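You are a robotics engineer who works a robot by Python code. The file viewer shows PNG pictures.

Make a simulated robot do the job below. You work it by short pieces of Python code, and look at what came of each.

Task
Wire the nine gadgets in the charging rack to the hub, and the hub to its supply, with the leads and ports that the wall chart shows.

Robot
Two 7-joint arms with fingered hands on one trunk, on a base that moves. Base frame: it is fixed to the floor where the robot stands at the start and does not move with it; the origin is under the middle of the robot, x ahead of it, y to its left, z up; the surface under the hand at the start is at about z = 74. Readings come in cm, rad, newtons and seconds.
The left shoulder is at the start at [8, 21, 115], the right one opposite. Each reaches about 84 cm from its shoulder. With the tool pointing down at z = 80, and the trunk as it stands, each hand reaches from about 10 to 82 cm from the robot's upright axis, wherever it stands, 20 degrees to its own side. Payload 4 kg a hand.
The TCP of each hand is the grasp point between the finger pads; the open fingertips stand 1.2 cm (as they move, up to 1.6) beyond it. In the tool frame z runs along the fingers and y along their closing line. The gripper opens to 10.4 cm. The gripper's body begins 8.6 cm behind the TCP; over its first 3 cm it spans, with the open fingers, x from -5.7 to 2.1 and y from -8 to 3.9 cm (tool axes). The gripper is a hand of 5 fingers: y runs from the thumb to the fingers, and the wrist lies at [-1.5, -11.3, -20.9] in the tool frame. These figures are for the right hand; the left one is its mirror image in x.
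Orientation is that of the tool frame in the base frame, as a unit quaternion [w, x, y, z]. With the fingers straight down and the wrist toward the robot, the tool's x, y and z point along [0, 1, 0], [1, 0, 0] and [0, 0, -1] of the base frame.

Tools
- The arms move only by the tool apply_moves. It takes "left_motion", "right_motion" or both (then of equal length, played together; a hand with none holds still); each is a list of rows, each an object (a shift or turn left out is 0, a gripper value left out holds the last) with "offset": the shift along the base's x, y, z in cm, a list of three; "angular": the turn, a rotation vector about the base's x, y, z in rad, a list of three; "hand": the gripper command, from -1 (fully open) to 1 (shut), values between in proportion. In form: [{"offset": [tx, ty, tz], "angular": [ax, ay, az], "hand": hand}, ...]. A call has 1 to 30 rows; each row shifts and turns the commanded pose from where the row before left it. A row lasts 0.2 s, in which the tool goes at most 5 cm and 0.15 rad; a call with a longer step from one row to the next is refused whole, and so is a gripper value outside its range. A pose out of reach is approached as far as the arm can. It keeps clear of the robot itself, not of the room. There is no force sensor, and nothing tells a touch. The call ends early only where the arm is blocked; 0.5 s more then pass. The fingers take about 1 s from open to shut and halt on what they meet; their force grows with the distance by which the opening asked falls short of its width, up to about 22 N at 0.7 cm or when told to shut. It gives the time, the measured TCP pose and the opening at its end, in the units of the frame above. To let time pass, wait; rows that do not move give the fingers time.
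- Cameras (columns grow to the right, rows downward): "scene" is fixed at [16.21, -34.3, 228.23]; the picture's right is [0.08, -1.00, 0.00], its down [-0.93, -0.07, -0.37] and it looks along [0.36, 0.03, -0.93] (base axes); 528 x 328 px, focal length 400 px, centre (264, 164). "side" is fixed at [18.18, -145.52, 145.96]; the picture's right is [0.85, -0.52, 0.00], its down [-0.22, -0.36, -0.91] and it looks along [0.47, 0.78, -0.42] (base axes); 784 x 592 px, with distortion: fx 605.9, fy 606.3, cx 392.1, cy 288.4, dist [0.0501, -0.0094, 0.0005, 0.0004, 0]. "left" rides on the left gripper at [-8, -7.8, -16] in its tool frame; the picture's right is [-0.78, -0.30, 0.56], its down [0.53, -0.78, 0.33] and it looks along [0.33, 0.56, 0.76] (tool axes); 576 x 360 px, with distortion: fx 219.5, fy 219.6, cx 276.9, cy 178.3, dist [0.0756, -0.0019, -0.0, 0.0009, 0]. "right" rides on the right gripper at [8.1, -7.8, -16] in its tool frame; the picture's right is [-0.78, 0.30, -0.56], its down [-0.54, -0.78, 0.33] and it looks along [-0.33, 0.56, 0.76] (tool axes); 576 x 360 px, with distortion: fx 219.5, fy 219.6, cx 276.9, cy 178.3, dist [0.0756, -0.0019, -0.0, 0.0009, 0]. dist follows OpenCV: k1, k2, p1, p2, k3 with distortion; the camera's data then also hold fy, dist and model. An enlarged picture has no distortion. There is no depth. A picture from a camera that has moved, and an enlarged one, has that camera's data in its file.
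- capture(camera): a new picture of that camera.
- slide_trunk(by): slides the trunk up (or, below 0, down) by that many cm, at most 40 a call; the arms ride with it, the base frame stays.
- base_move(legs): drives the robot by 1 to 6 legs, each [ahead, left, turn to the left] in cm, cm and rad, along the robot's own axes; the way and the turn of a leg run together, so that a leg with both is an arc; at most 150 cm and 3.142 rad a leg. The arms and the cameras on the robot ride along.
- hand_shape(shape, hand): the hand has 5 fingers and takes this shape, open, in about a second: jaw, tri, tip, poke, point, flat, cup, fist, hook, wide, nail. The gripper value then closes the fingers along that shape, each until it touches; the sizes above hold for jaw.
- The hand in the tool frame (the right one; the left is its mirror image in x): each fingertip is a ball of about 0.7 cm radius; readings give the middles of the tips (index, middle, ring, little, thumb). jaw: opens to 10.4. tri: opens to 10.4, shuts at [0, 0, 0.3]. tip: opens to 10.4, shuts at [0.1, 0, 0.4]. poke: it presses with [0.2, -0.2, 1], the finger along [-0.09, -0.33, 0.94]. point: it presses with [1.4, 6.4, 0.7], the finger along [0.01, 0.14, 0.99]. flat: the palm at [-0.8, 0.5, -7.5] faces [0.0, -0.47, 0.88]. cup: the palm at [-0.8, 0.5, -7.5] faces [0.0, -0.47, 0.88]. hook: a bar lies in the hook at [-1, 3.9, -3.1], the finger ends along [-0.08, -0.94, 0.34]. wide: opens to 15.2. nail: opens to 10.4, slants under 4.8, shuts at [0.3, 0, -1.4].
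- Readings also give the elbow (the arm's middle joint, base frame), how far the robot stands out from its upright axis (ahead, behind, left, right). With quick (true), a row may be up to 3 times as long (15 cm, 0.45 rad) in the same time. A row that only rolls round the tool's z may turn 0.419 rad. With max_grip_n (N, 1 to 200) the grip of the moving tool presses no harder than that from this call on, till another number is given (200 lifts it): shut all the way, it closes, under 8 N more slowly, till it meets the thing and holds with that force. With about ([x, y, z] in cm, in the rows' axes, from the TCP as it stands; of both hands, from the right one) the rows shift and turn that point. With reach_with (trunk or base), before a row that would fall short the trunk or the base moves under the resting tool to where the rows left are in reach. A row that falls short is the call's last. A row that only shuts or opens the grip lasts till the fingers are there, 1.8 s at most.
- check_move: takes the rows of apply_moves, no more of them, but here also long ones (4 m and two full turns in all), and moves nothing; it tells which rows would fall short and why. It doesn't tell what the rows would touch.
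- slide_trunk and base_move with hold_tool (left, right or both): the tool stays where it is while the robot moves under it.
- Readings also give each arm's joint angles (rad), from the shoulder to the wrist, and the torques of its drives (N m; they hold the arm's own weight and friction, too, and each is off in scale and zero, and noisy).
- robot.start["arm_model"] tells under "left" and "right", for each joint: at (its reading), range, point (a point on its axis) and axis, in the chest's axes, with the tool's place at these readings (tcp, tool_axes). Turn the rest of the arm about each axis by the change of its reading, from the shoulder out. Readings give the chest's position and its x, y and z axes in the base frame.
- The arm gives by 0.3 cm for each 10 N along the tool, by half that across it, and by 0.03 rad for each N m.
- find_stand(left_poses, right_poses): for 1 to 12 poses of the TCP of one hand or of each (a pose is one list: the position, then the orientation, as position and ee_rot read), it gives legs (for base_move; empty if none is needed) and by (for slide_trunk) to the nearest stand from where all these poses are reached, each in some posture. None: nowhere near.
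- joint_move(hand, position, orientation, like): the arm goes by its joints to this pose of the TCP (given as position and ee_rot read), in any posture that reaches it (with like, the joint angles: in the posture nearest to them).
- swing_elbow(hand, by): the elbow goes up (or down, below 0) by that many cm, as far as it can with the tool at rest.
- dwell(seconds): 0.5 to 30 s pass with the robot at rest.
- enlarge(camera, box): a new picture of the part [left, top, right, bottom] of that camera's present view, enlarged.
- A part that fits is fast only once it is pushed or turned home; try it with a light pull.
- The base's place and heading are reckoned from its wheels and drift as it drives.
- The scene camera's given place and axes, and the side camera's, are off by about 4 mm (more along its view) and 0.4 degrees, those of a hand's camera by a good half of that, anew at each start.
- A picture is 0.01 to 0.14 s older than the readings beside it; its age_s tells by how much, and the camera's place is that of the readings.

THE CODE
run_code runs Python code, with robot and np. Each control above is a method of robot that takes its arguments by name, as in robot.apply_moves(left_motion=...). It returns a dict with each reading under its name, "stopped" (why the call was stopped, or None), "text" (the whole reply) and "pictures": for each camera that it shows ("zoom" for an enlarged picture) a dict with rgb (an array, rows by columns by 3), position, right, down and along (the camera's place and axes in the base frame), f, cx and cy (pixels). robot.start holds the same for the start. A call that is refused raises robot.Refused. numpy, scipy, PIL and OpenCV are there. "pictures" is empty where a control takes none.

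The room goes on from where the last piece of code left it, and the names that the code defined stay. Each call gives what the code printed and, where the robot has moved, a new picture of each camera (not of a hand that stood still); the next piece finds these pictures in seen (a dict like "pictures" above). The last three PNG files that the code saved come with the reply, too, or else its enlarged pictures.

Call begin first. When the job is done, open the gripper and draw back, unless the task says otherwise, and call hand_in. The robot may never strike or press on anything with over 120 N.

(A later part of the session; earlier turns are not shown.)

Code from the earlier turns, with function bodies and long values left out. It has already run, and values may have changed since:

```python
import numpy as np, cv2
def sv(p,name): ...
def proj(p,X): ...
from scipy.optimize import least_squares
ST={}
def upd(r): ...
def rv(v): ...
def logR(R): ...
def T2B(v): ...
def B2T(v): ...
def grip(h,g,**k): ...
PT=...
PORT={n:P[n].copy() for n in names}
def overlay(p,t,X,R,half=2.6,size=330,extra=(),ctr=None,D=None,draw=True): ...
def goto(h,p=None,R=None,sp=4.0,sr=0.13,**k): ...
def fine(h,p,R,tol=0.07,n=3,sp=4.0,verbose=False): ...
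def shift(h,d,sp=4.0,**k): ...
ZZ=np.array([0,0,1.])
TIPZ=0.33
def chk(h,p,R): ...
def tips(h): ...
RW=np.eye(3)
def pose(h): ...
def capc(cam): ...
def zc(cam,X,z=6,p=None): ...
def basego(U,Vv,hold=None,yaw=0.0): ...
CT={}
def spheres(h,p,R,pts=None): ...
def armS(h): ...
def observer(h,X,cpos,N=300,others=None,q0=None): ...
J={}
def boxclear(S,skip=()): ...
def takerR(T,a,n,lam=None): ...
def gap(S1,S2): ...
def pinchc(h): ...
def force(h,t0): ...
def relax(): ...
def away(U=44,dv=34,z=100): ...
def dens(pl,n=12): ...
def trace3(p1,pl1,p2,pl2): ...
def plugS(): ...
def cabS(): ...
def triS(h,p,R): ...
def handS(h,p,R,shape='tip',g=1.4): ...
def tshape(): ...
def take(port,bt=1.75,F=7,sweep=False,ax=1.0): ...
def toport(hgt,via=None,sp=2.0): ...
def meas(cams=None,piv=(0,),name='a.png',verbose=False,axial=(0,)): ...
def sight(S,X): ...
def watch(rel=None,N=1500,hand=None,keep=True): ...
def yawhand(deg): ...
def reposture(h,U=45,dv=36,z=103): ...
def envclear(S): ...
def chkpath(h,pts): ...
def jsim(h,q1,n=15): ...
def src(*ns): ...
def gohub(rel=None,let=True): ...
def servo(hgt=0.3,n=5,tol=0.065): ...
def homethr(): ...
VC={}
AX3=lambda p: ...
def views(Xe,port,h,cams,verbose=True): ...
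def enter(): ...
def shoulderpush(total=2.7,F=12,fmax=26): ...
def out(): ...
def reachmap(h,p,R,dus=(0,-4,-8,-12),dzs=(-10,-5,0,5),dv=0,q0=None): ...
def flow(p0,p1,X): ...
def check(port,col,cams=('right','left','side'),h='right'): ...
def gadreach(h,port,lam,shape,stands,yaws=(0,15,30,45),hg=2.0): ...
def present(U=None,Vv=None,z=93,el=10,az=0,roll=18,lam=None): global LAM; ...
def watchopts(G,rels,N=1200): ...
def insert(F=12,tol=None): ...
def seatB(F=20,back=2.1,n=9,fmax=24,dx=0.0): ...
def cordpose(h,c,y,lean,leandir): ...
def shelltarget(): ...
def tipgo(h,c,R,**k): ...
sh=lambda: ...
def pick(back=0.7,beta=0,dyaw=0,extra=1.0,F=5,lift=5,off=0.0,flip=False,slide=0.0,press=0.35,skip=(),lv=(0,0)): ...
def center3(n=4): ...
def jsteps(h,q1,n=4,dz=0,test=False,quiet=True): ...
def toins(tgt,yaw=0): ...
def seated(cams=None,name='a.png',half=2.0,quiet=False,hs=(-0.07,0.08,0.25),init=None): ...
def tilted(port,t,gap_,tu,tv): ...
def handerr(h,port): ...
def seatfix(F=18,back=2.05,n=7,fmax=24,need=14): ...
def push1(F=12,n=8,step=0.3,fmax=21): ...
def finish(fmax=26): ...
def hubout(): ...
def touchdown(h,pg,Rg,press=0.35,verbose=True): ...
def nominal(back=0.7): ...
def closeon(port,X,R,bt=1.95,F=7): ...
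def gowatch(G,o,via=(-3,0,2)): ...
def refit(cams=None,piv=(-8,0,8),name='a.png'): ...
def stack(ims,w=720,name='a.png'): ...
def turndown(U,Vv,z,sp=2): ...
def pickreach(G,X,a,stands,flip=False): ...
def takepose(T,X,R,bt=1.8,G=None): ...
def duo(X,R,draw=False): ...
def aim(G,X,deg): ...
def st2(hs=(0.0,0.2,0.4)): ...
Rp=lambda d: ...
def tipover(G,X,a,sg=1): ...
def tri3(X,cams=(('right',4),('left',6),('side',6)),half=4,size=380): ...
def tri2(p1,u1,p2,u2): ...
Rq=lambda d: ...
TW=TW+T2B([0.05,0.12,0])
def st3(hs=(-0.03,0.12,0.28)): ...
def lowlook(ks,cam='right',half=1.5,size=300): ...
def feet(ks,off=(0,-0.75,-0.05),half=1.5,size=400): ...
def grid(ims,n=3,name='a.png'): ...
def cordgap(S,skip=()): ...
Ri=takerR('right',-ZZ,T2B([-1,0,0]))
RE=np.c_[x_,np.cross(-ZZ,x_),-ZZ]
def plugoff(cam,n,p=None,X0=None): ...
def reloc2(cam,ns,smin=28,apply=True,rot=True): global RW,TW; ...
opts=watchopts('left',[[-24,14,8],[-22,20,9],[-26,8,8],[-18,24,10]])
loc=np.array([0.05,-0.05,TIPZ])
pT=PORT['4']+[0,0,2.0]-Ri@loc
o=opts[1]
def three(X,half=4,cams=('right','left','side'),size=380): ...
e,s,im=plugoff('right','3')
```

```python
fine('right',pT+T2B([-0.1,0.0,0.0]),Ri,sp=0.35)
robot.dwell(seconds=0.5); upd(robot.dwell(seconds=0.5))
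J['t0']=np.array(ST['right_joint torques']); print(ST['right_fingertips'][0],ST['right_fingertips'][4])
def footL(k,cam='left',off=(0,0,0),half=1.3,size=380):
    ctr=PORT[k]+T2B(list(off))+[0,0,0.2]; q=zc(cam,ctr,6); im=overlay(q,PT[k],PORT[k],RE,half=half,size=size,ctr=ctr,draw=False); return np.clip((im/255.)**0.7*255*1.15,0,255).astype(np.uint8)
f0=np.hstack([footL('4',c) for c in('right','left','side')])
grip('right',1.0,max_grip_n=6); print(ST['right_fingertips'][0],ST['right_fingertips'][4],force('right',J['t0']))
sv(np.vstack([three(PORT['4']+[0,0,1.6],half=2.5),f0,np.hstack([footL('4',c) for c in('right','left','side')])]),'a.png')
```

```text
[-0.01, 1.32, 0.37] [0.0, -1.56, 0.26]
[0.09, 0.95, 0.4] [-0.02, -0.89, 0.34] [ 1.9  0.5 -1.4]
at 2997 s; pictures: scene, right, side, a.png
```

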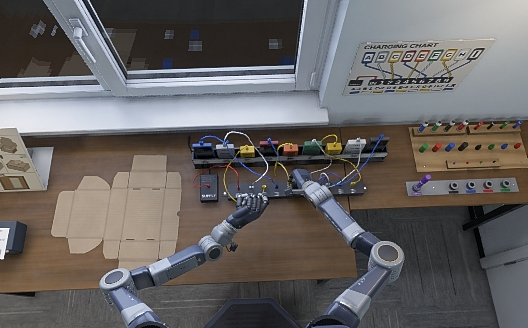

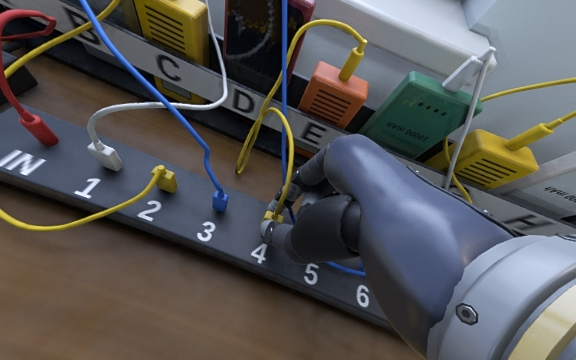

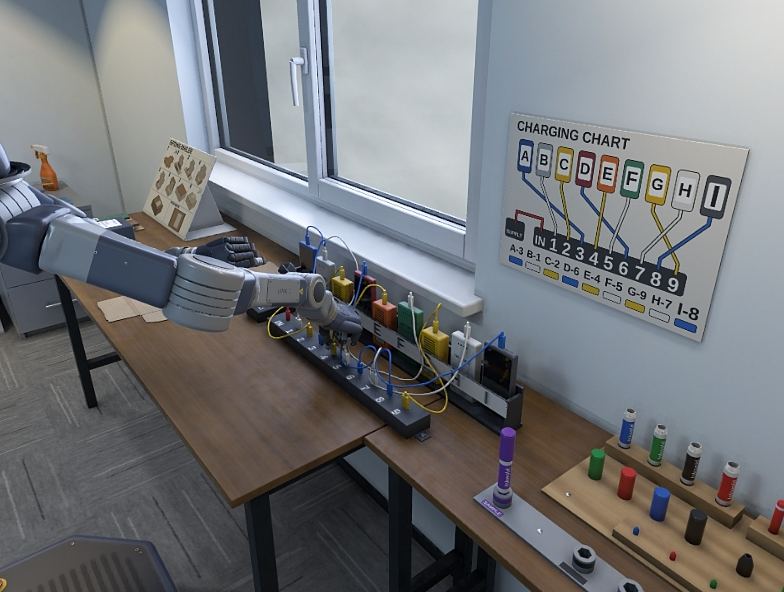

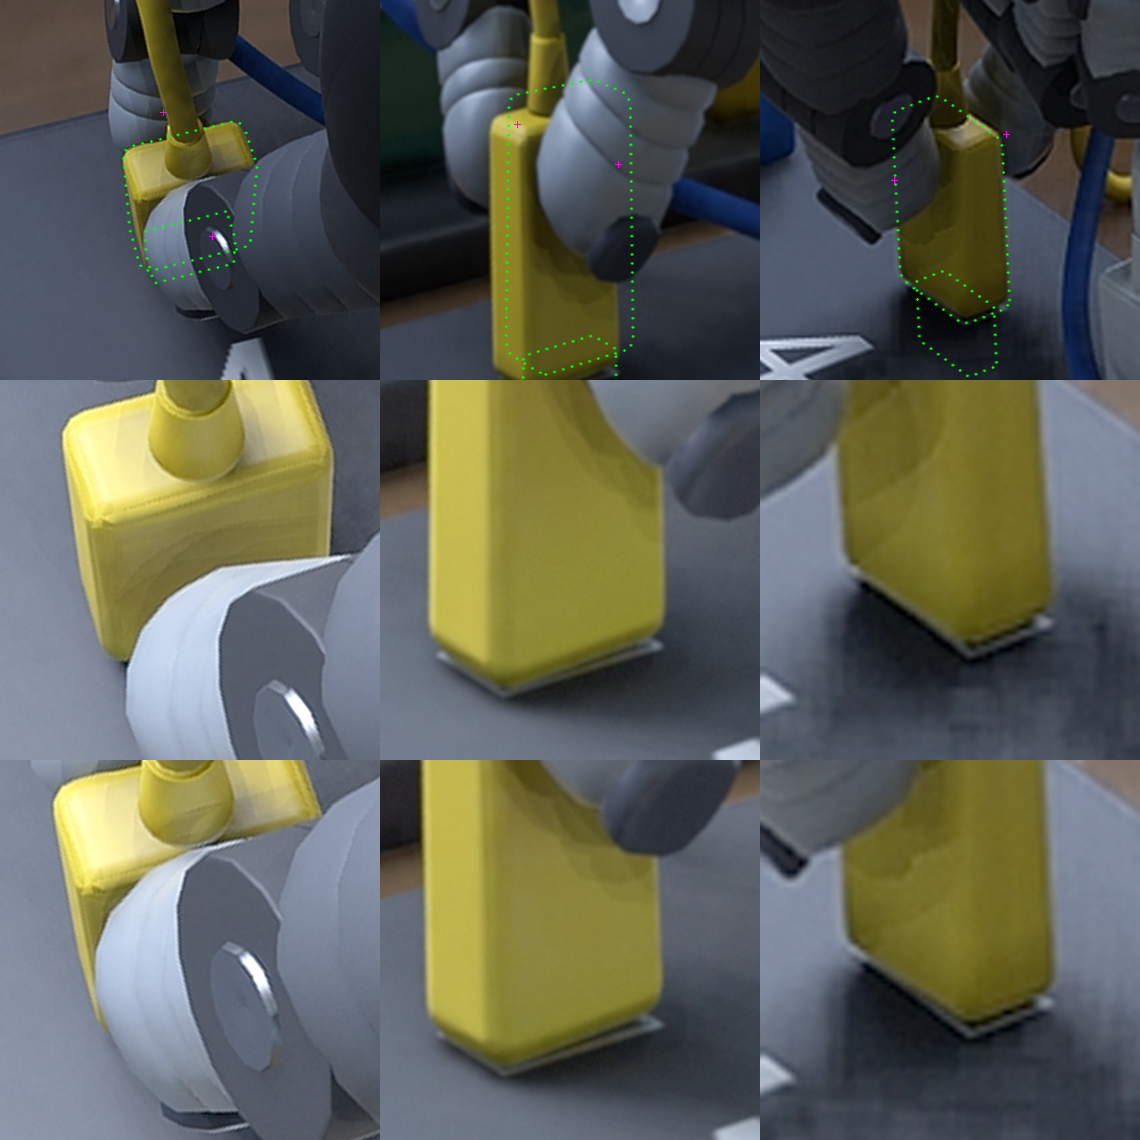

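```python
def pressin(k,steps,F=17,cams=('left','side'),fmax=17,offs={}):
    h=J['h']; ims=[]
    if F: grip(h,1.0,max_grip_n=F)
    for d in steps:
        shift(h,T2B(list(d)),sp=0.13); f=force(h,J['t0']); ft=ST[h+'_fingertips']
        print(f,ft[0],ft[4],B2T(pinchc(h)-PORT[k]).round(2))
        ims.append(np.vstack([footL(k,c,off=offs.get(c,(0,0,0)),size=280) for c in cams]))
        if -f[2]>fmax or pinchc(h)[2]-PORT[k][2]<1.35: break
    return np.hstack(ims)
sv(pressin('4',[(0,-0.1,-0.15),(0,-0.08,-0.2),(0,0,-0.2),(0,0,-0.15)]),'a.png')
```

```text
[-2.7 -0.6  0.5] [0.22, 0.88, 0.38] [0.01, -0.87, 0.26] [-0.02 -0.06  2.05]
[-2.  -1.  -2.2] [0.22, 0.88, 0.38] [0.01, -0.87, 0.26] [-0.07 -0.02  1.93]
[-1.4 -0.9 -6.4] [0.22, 0.88, 0.38] [0.01, -0.87, 0.26] [-0.06  0.01  1.88]
[ 1.1 -0.8 -6.9] [0.22, 0.88, 0.38] [0.01, -0.87, 0.26] [-0.02 -0.03  1.88]
at 3000 s; pictures: scene, side, a.png
```

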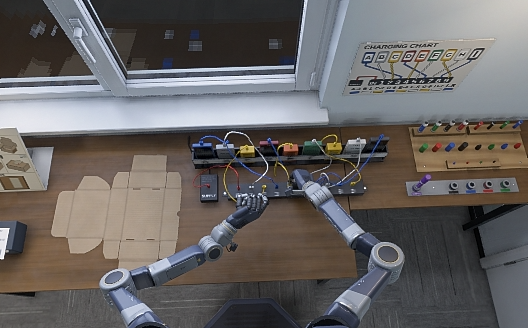

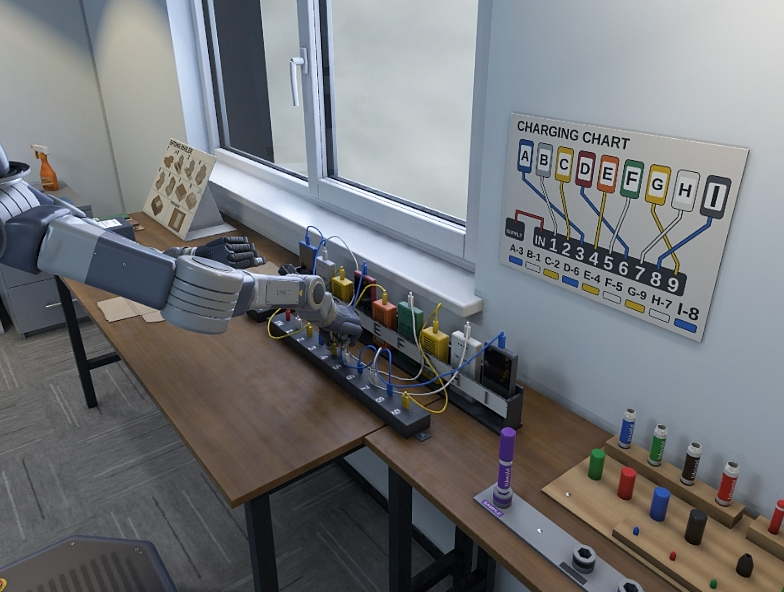

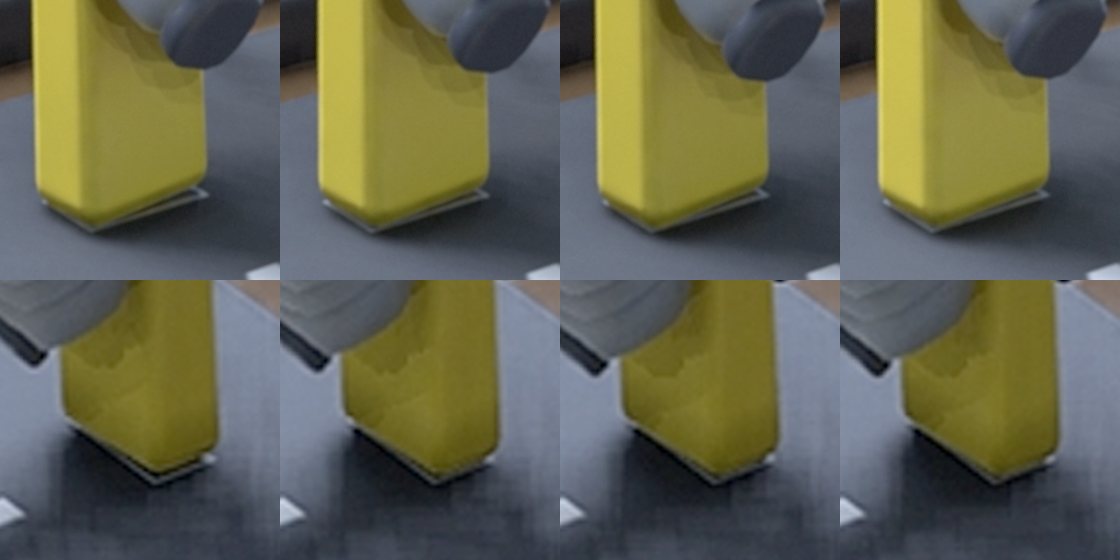

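```python
sv(pressin('4',[(0,-0.1,-0.15),(0,-0.08,-0.15),(0,0,-0.15),(0,0,-0.15)],F=None,fmax=14),'a.png')
```

```text
[  2.2  -0.2 -10. ] [0.22, 0.88, 0.38] [0.11, -0.77, 0.38] [-0.01 -0.15  1.94]
[  4.4  -0.2 -15.2] [0.22, 0.88, 0.38] [0.11, -0.77, 0.38] [-0.02 -0.17  1.9 ]
at 3001 s; pictures: scene, side, a.png
```

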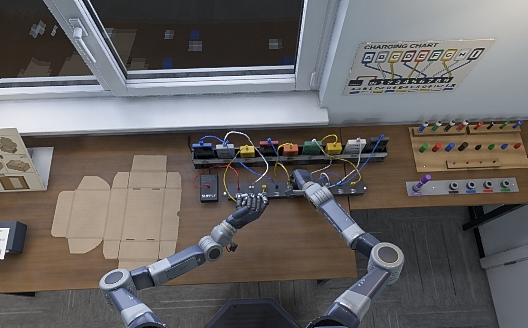

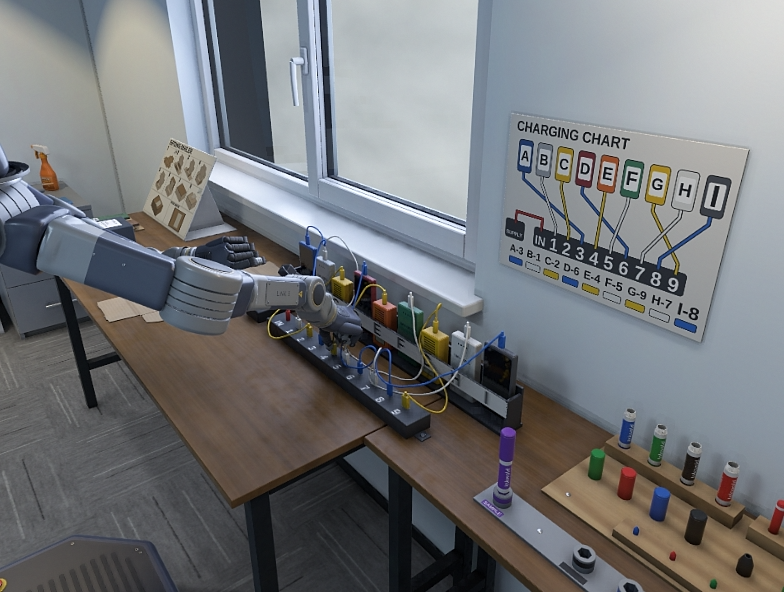

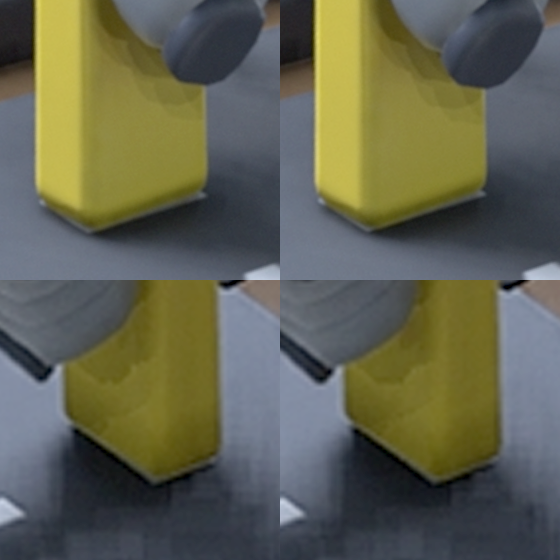

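```python
shift('right',T2B([-0.03,0.05,0.35]),sp=0.13); print(force('right',J['t0']))
grip('right',0.66); print(ST['right_fingertips'][0],ST['right_fingertips'][4])
f1=np.vstack([footL('4',c,size=280) for c in('left','side')])
shift('right',T2B([0,0,1.2]),sp=0.4); shift('right',T2B([-0.1,-0.6,2.4]),sp=0.7); shift('right',T2B([-0.3,-0.2,5]),sp=1.2)
f2=np.vstack([footL('4',c,size=280) for c in('left','side')])
sv(np.hstack([f1,f2]),'a.png')
```

```text
[-0.1 -0.6 -6.5]
[0.04, 1.61, 0.43] [0.05, -1.72, 0.37]
at 3007 s; pictures: scene, right, side, a.png
```

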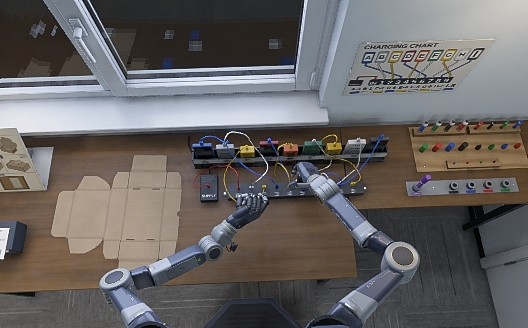

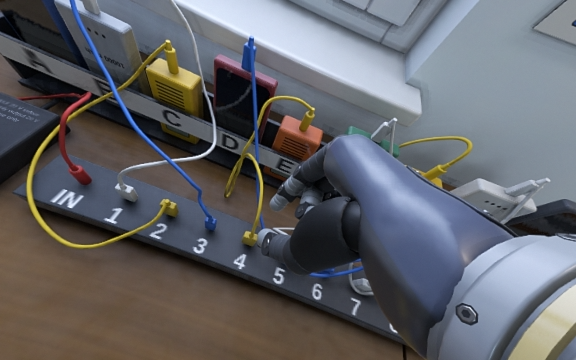

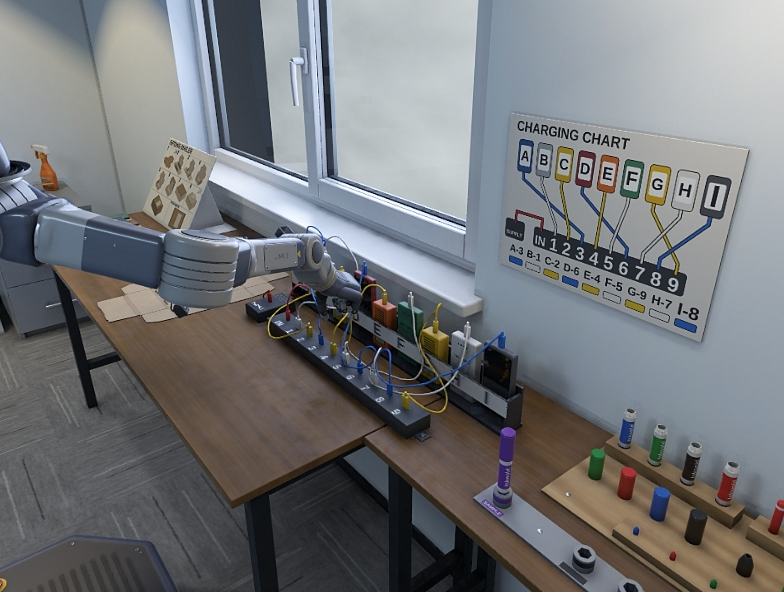

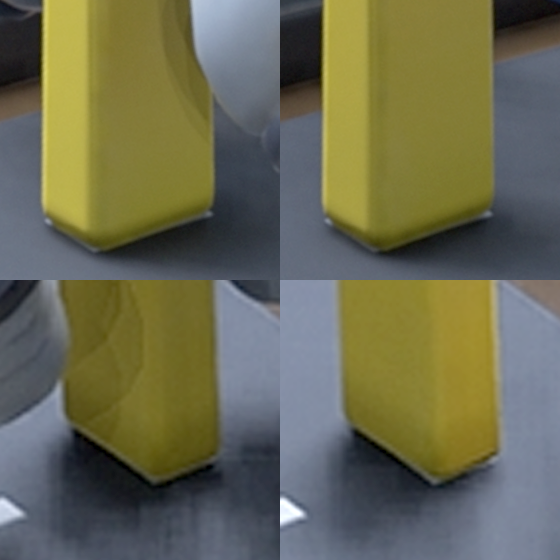

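```python
shift('right',T2B([-1,-2,5]),sp=2)
res=[]
for hh in('right','left'):
    m=1 if hh=='right' else -1
    for lm in (-10,0,10,20,30,45,60):
      for pit in (0,-12,-24):
        R=rv(T2B([0,1,0])*np.radians(pit))@takerR(hh,-ZZ,T2B([-1,0,0]),lam=np.radians(lm)); p=PORT['1']+[0,0,2.0]-R@[0,0,0.33]
        S=handS(hh,p,R,'tip',1.35); cg=cordgap(S); 
        c=[PORT[n]+[0,0,z] for n in ('IN','2','3','SUP') for z in(0.5,1.3,2.1,2.9)]
        pg=gap(S,(np.array(c),np.full(len(c),0.75)))
        res.append((min(cg.values()),hh,lm,pit,{k:v for k,v in cg.items() if v<1.5},round(pg,1),min(boxclear(S).values())))
res.sort(key=lambda x:-x[0])
for r_ in res[:14]: print(r_)
```

```text
(0.3, 'left', 0, -24, {'w1': 0.3, 'b3': 1.3, 'r': 0.5}, 2.3, 0.79)
(0.1, 'left', -10, -24, {'w1': 0.1, 'b3': 1.0, 'r': 1.4}, 3.2, 0.79)
(-0.1, 'left', -10, -12, {'w1': -0.0, 'b3': -0.1, 'r': 0.7}, 3.2, 1.06)
(-0.2, 'left', 0, -12, {'w1': 0.6, 'b3': 0.4, 'r': -0.2}, 2.3, 1.06)
(-0.2, 'left', 60, -24, {'w1': 0.6, 'y2': 0.5, 'r': -0.2}, -1.4, 0.18)
(-0.3, 'left', 10, -24, {'w1': 0.4, 'r': -0.3}, 1.5, 0.79)
(-0.4, 'left', 60, -12, {'w1': 0.8, 'y2': 0.4, 'r': -0.4}, -1.4, 0.23)
(-0.6, 'right', 20, -12, {'w1': -0.6, 'b3': -0.4, 'y2': 1.4}, 0.7, 1.06)
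(-0.6, 'left', 20, -24, {'w1': 0.4, 'r': -0.6}, 0.7, 0.79)
(-0.6, 'left', 60, 0, {'w1': 1.0, 'y2': 0.1, 'r': -0.6}, -1.4, -0.07)
(-0.7, 'right', -10, -12, {'w1': -0.7, 'b3': 0.7}, 3.2, 1.06)
(-0.7, 'right', 10, -24, {'w1': -0.7, 'b3': 0.9}, 1.5, 0.79)
(-0.7, 'right', 30, -24, {'w1': -0.7, 'b3': 0.1, 'y2': 0.5}, -0.1, 0.78)
(-0.7, 'left', 0, 0, {'w1': 0.7, 'b3': -0.7, 'r': -0.6}, 2.4, 1.29)
at 3008 s; pictures: scene, right, side
```

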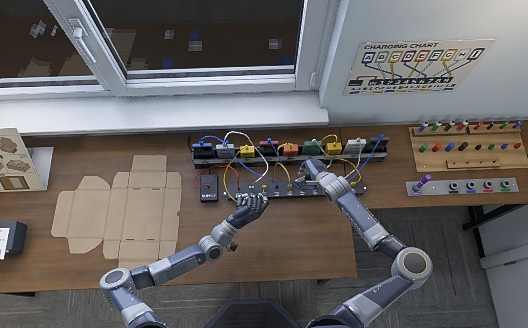

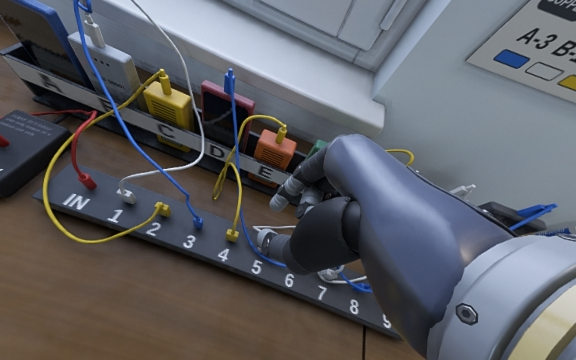

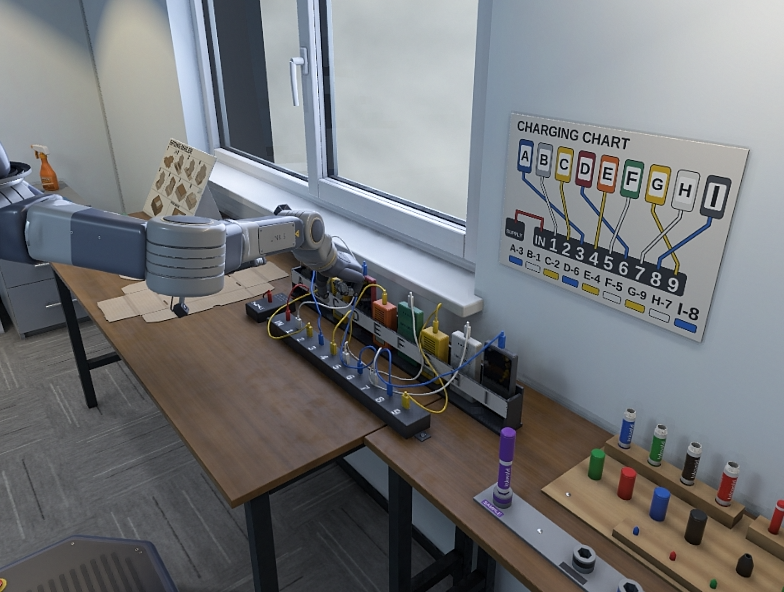

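```python
shift('left',T2B([2,6,-2]),sp=2); robot.dwell(seconds=0.5)
p=capc('left'); print(B2T(p['position']),[proj(p,PORT[k]).round() for k in('IN','1','2')])
ims=[]
for c in('left','side'):
    ims.append(np.hstack([footL(k,c,size=380) for k in('1','2','4')]))
sv(np.vstack(ims),'a.png')
```

```text
[ 40.02 -21.52  85.59] [array([556., 241.]), array([519., 175.]), array([494., 127.])]
at 3009 s; pictures: scene, left, side, a.png
```

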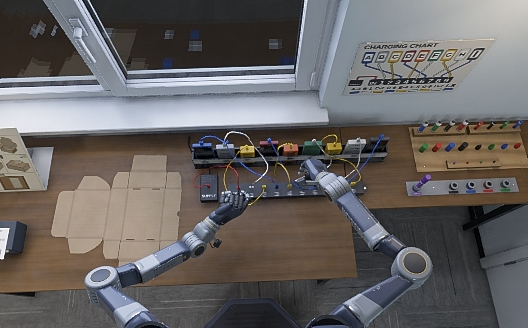

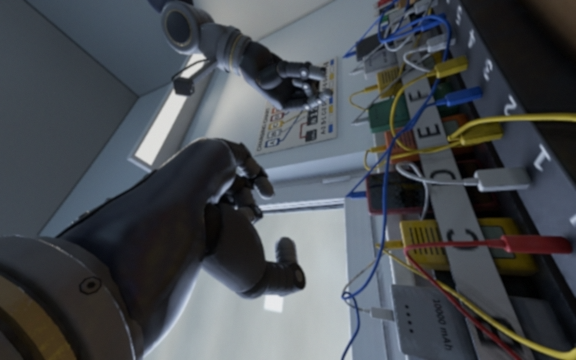

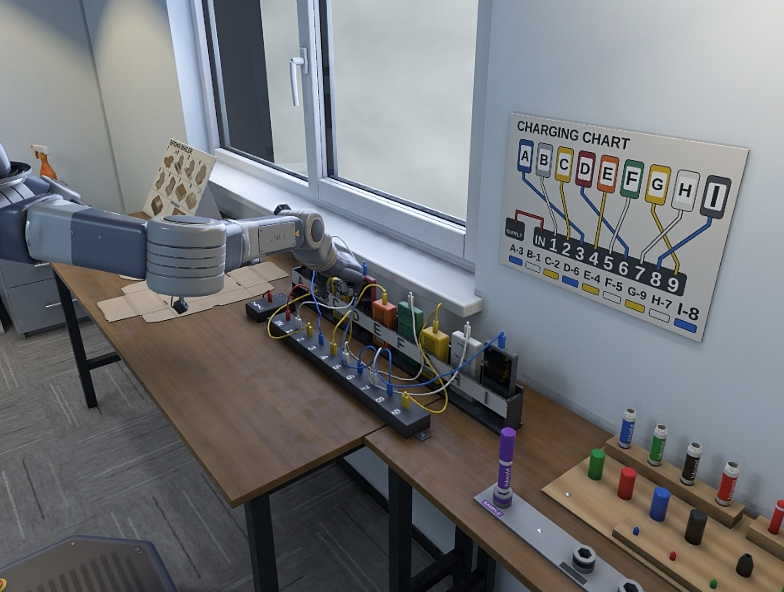

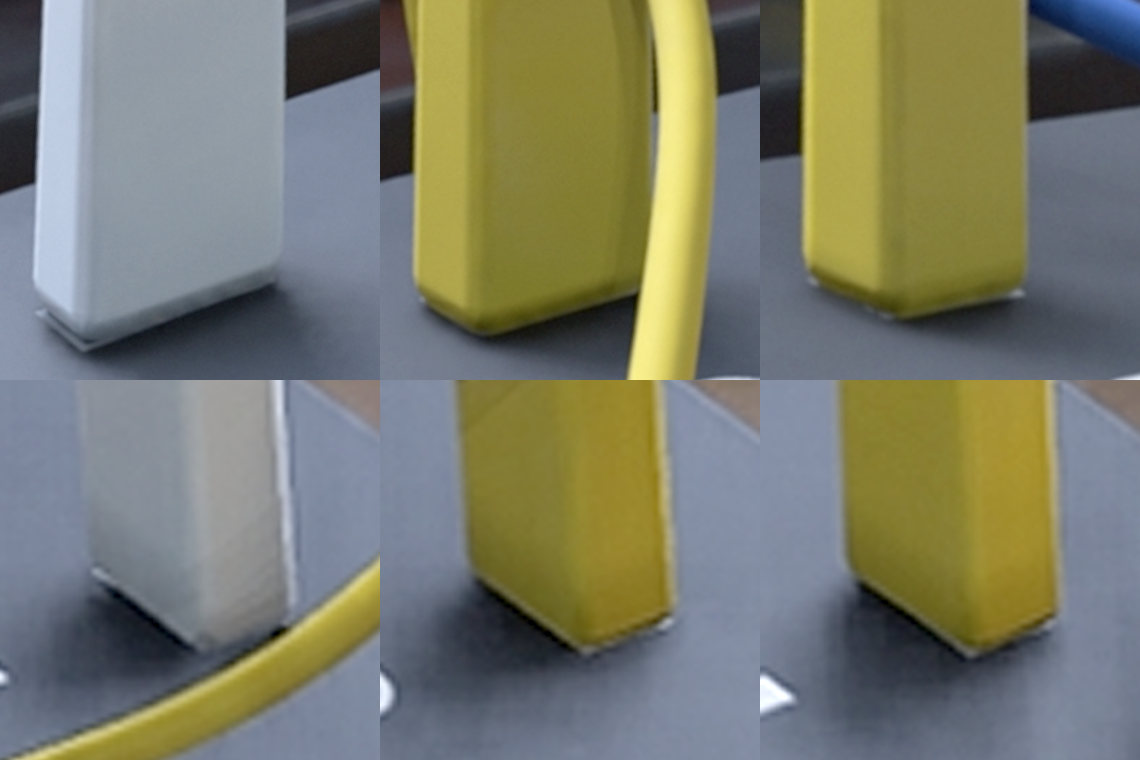

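```python
print(ST['left_shape'],ST['left_opening'])
shift('right',T2B([-12,-8,5]),sp=3)
shift('left',T2B([-9,4,6]),sp=3)
RL=takerR('left',-ZZ,T2B([-1,0,0]),lam=np.radians(10))
pl=T2B([46,-12,101]); print(chk('left',pl,RL))
print(B2T(pose('left')[0]),B2T(pose('right')[0]))
```

```text
nail 3.71
every row is in reach
[ 47.04 -24.53 100.29] [ 47.67 -59.52  97.96]
at 3012 s; pictures: scene, right, left, side
```

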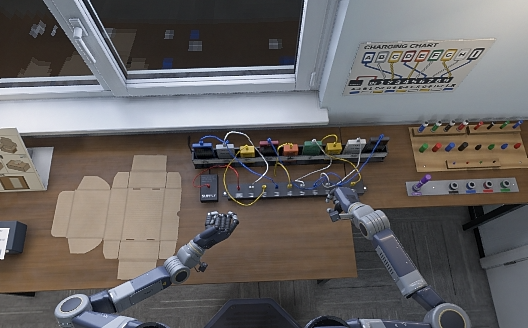

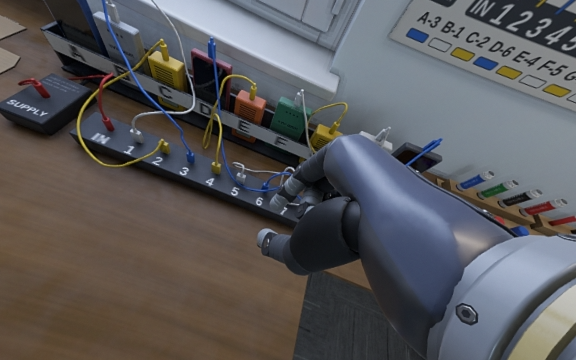

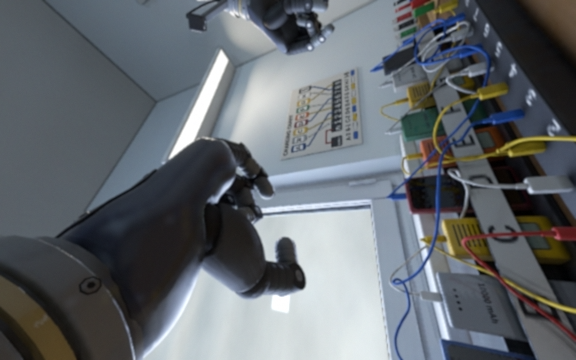

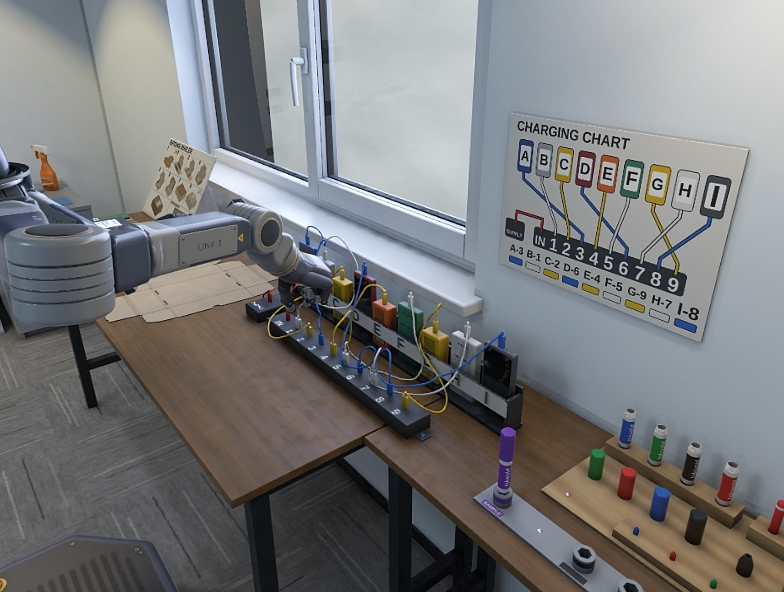

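```python
goto('left',pl,RL)
upd(robot.hand_shape(shape='tip',hand='left')); grip('left',0.66)
basego(-1,-48)
pT=PORT['1']+[0,0,2.0]-RL@np.array([-0.05,-0.05,TIPZ])
print(chkpath('left',[(pT+T2B([-3,0,13]),RL),(pT,RL)]))
goto('left',pT+T2B([-3,0,13]),RL,sp=2.5)
print(ST['left_joint angles'],ST['left_fingertips'])
sv(reloc2('left',['2','3','4','1']),'a.png')
```

```text
base [ -1.11 -47.73  -0.02] None
every row is in reach
[0.771, 1.278, -1.517, 1.545, 0.899, -1.059, 0.918] [[-0.11, 1.55, 0.37], [0.92, -0.38, -4.67], [2.53, -0.73, -5.53], [3.64, -0.8, -6.21], [0.02, -1.77, 0.21]]
   2 [ 0.07 -0.05  0.  ] [49.]
   3 [ 0.05 -0.05  0.  ] [34.]
   4 [ 0.02 -0.04  0.  ] [68.]
   1 [ 0.12 -0.08  0.  ] [43.]
reloc2 [-0.07  0.05  0.01]
at 3023 s; pictures: scene, right, left, side, a.png
```

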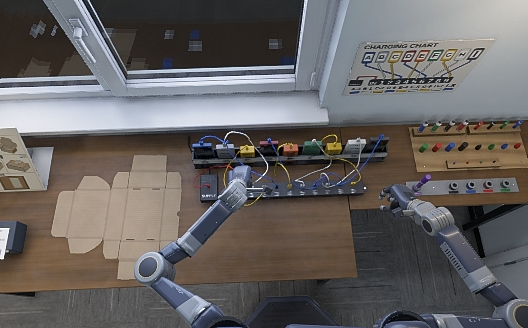

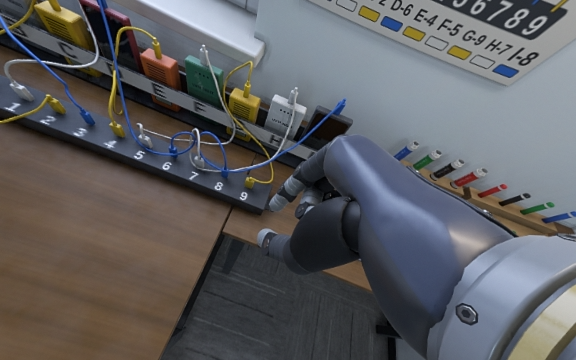

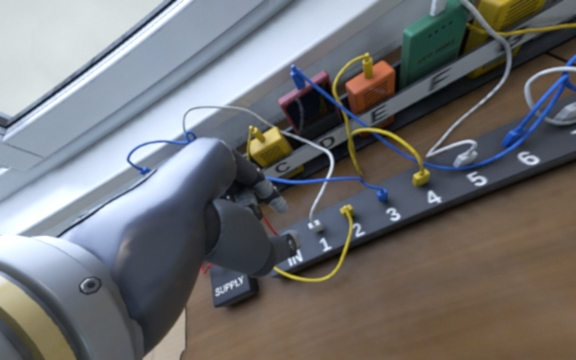

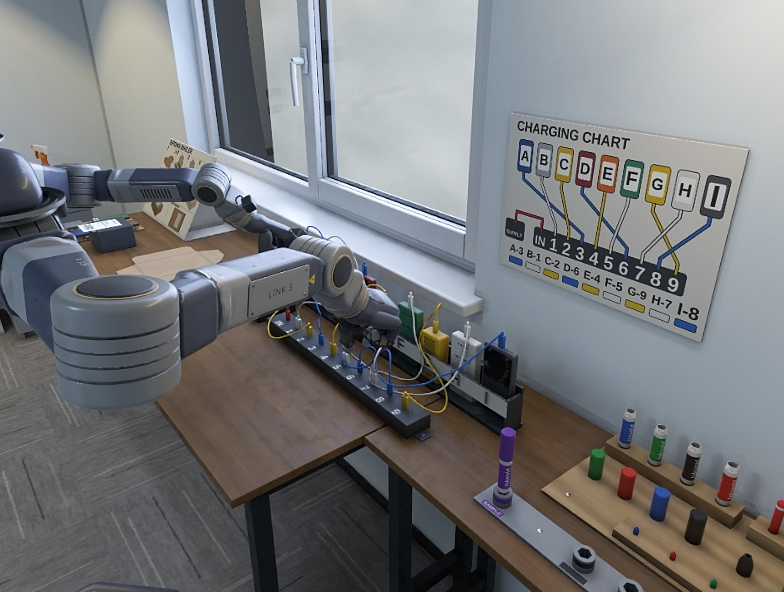

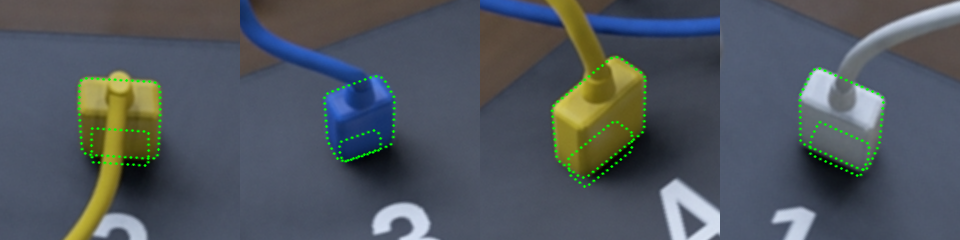

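```python
J.update(port='1',t='A',col='white',h='left',cams=('left','right','side'),X=PORT['1'].copy(),R=RE.copy()); VC.clear()
oth=armS('left')+spheres('left',pT,RL)+spheres('left',pT+[0,0,6],RL)
cands=[]
for rel in ([-26,-10,9],[-24,-16,10],[-28,-4,9],[-22,-22,10]):
    ob=observer('right',PORT['1']+[0,0,0.5],PORT['1']+T2B(rel),N=1200,others=oth,q0=ST['right_joint angles'])
    ob=[o for o in ob if o[4]>3.5]
    print(rel,len(ob),[(B2T(o[1]).round(0).tolist(),B2T(o[1]+o[2]@CT['right'][0]-PORT['1']).round(0).tolist(),round(o[4],1)) for o in ob[:2]]); cands.append(ob)
```

```text
[-26, -10, 9] 11 [([49.0, -50.0, 91.0], [-29.0, -8.0, 11.0], np.float64(3.7)), ([43.0, -27.0, 84.0], [-27.0, -11.0, 8.0], np.float64(4.8))]
[-24, -16, 10] 10 [([47.0, -37.0, 85.0], [-27.0, -18.0, 10.0], np.float64(3.5)), ([44.0, -33.0, 87.0], [-25.0, -17.0, 10.0], np.float64(4.8))]
[-28, -4, 9] 9 [([47.0, -48.0, 88.0], [-29.0, -2.0, 12.0], np.float64(4.1)), ([47.0, -50.0, 85.0], [-30.0, -6.0, 9.0], np.float64(4.0))]
[-22, -22, 10] 7 [([53.0, -51.0, 96.0], [-25.0, -23.0, 11.0], np.float64(4.9)), ([56.0, -49.0, 95.0], [-22.0, -23.0, 13.0], np.float64(3.8))]
at 3023 s; pictures: none, as the robot has not moved
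```

```python
o=cands[3][0]
o2=(o[0],o[1]+T2B([-3,-1,-1]),o[2],o[3])
p0,R0=pose('right'); print(B2T(p0),np.linalg.norm(logR(o[2]@R0.T)),[B2T(o[2][:,i]).round(2).tolist() for i in range(3)])
mn=99;me=99
for f in np.linspace(0,1,9):
    S=spheres('right',p0*(1-f)+o2[1]*f+T2B([-3,0,2])*(1-abs(2*f-1)),rv(logR(o[2]@R0.T)*f)@R0); mn=min(mn,min(np.linalg.norm(a-b)-r1-r2 for a,r1 in S for b,r2 in oth)); me=min(me,envclear(S))
print(mn,me)
if mn>4 and me>3: gowatch('right',o2)
sv(np.hstack([footL('1',c) for c in('right','left','side')]),'a.png')
```

```text
[ 47.93 -77.79  97.82] 1.808234950055688 [[-0.35, 0.6, -0.72], [-0.08, 0.75, 0.66], [0.93, 0.29, -0.21]]
8.457719475868599 5.6919697140918935
every row is in reach
cam [-28.13 -23.64   9.51] [1.552, 0.358, -1.995, 1.667, -0.52, 0.438, 0.038]
at 3028 s; pictures: scene, right, side, a.png
```

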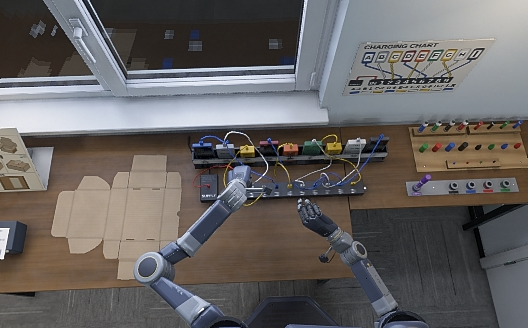

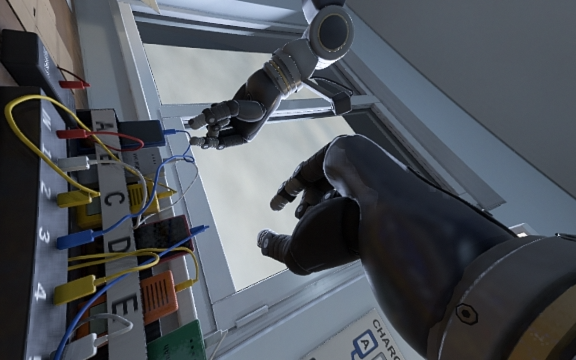

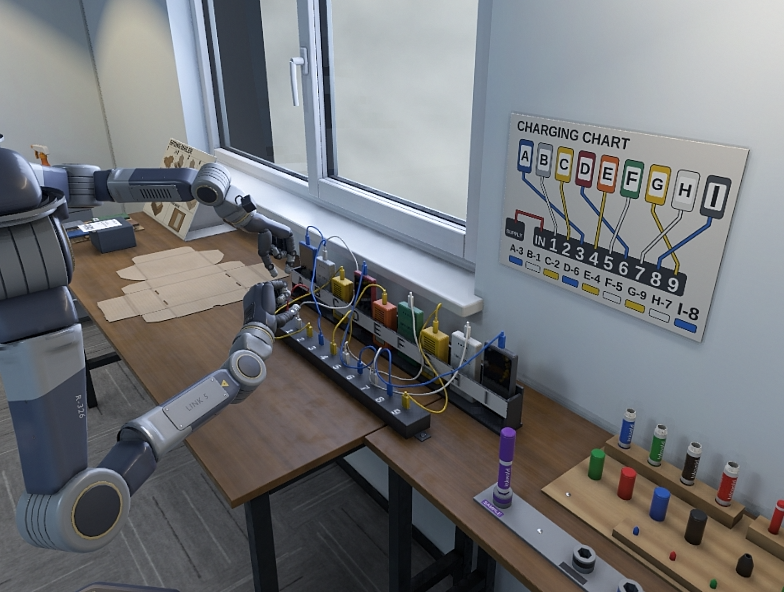

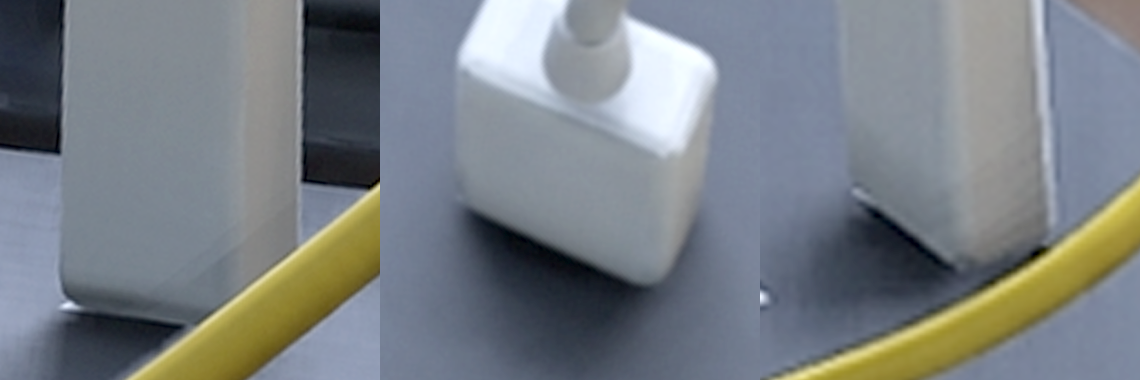

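```python
grip('left',0.70)
goto('left',pT+T2B([-2.5,0.8,6.0]),RL,sp=1.5); fine('left',pT+T2B([-0.3,0.7,3.4]),RL,sp=0.6)
im=reloc2('left',['2','3','1'],rot=False)
print(ST['left_fingertips'][0],ST['left_fingertips'][4])
sv(three(PORT['1']+[0,0,4],half=5,cams=('left','right','side')),'a.png')
```

```text
2 [-0.02 -0.01  0.  ] [52.]
   3 [ 0.02 -0.01  0.  ] [34.]
   1 [ 0.   -0.02  0.  ] [36.]
reloc2 [-0.    0.01 -0.  ]
[-0.1, 1.34, 0.35] [0.07, -1.49, 0.26]
at 3034 s; pictures: scene, left, side, a.png
```

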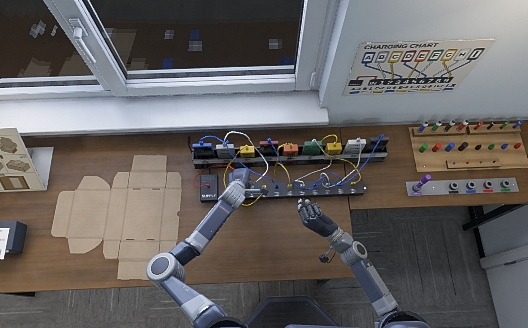

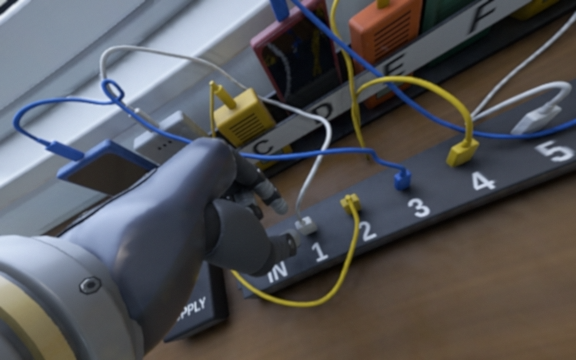

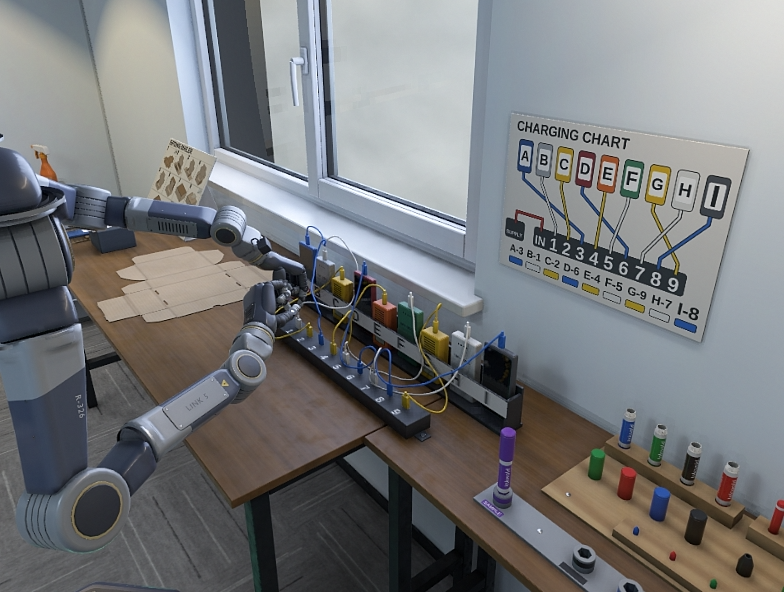

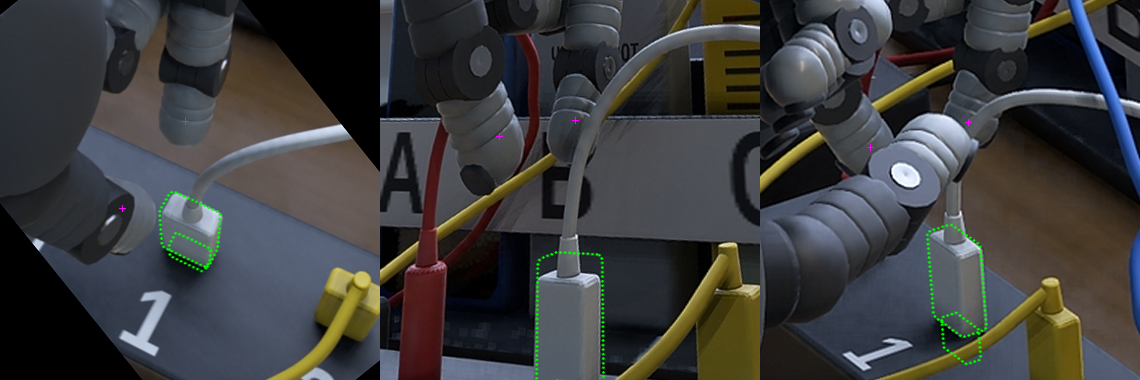

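```python
fine('left',pT+T2B([0.0,0.3,1.3]),RL,sp=0.5)
a1=three(PORT['1']+[0,0,2.2],half=3,cams=('left','right','side'))
fine('left',pT+T2B([0.0,0.1,0.0]),RL,sp=0.35); upd(robot.dwell(seconds=0.5))
print(ST['left_fingertips'][0],ST['left_fingertips'][4])
a2=three(PORT['1']+[0,0,2.2],half=3,cams=('left','right','side'))
sv(np.vstack([a1,a2]),'a.png')
```

```text
[-0.1, 1.34, 0.35] [0.07, -1.49, 0.26]
at 3040 s; pictures: scene, left, side, a.png
```

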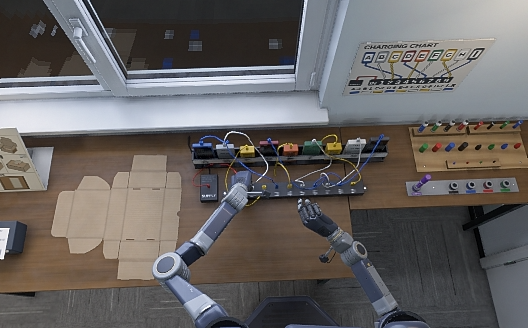

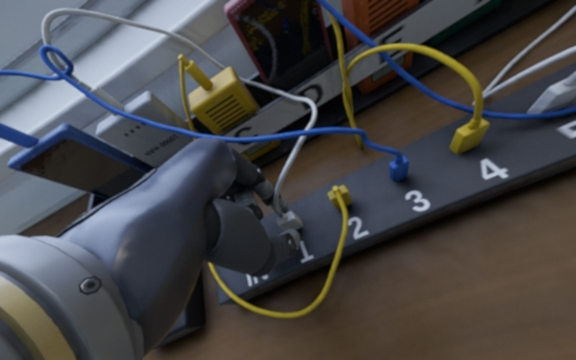

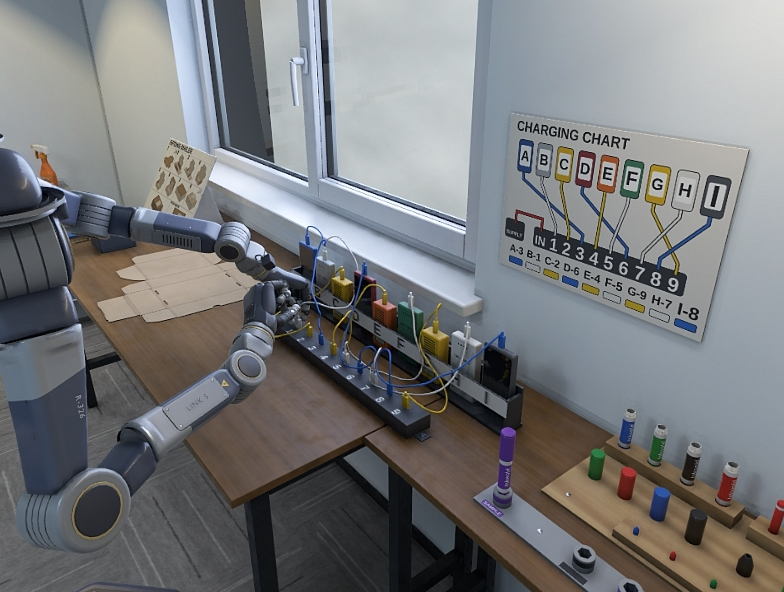

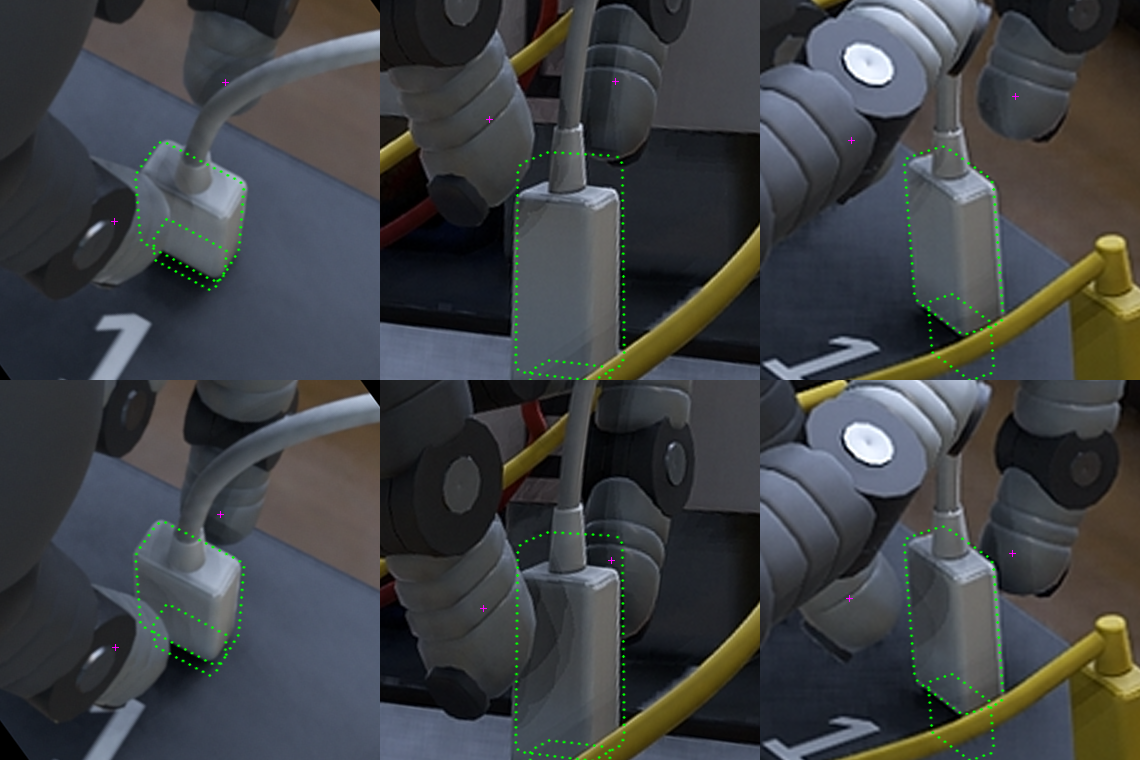

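```python
fine('left',pT+T2B([0.1,0.0,0.0]),RL,sp=0.3); upd(robot.dwell(seconds=0.5))
J['t0']=np.array(ST['left_joint torques'])
grip('left',1.0,max_grip_n=6); print(ST['left_fingertips'][0],ST['left_fingertips'][4],force('left',J['t0']))
sv(np.vstack([three(PORT['1']+[0,0,1.6],half=2.5,cams=('left','right','side')),np.hstack([footL('1',c) for c in('left','right','side')])]),'a.png')
```

```text
[-0.1, 0.71, 0.48] [-0.04, -1.11, 0.29] [-0.7 -0.3 -0.5]
at 3044 s; pictures: scene, left, side, a.png
```

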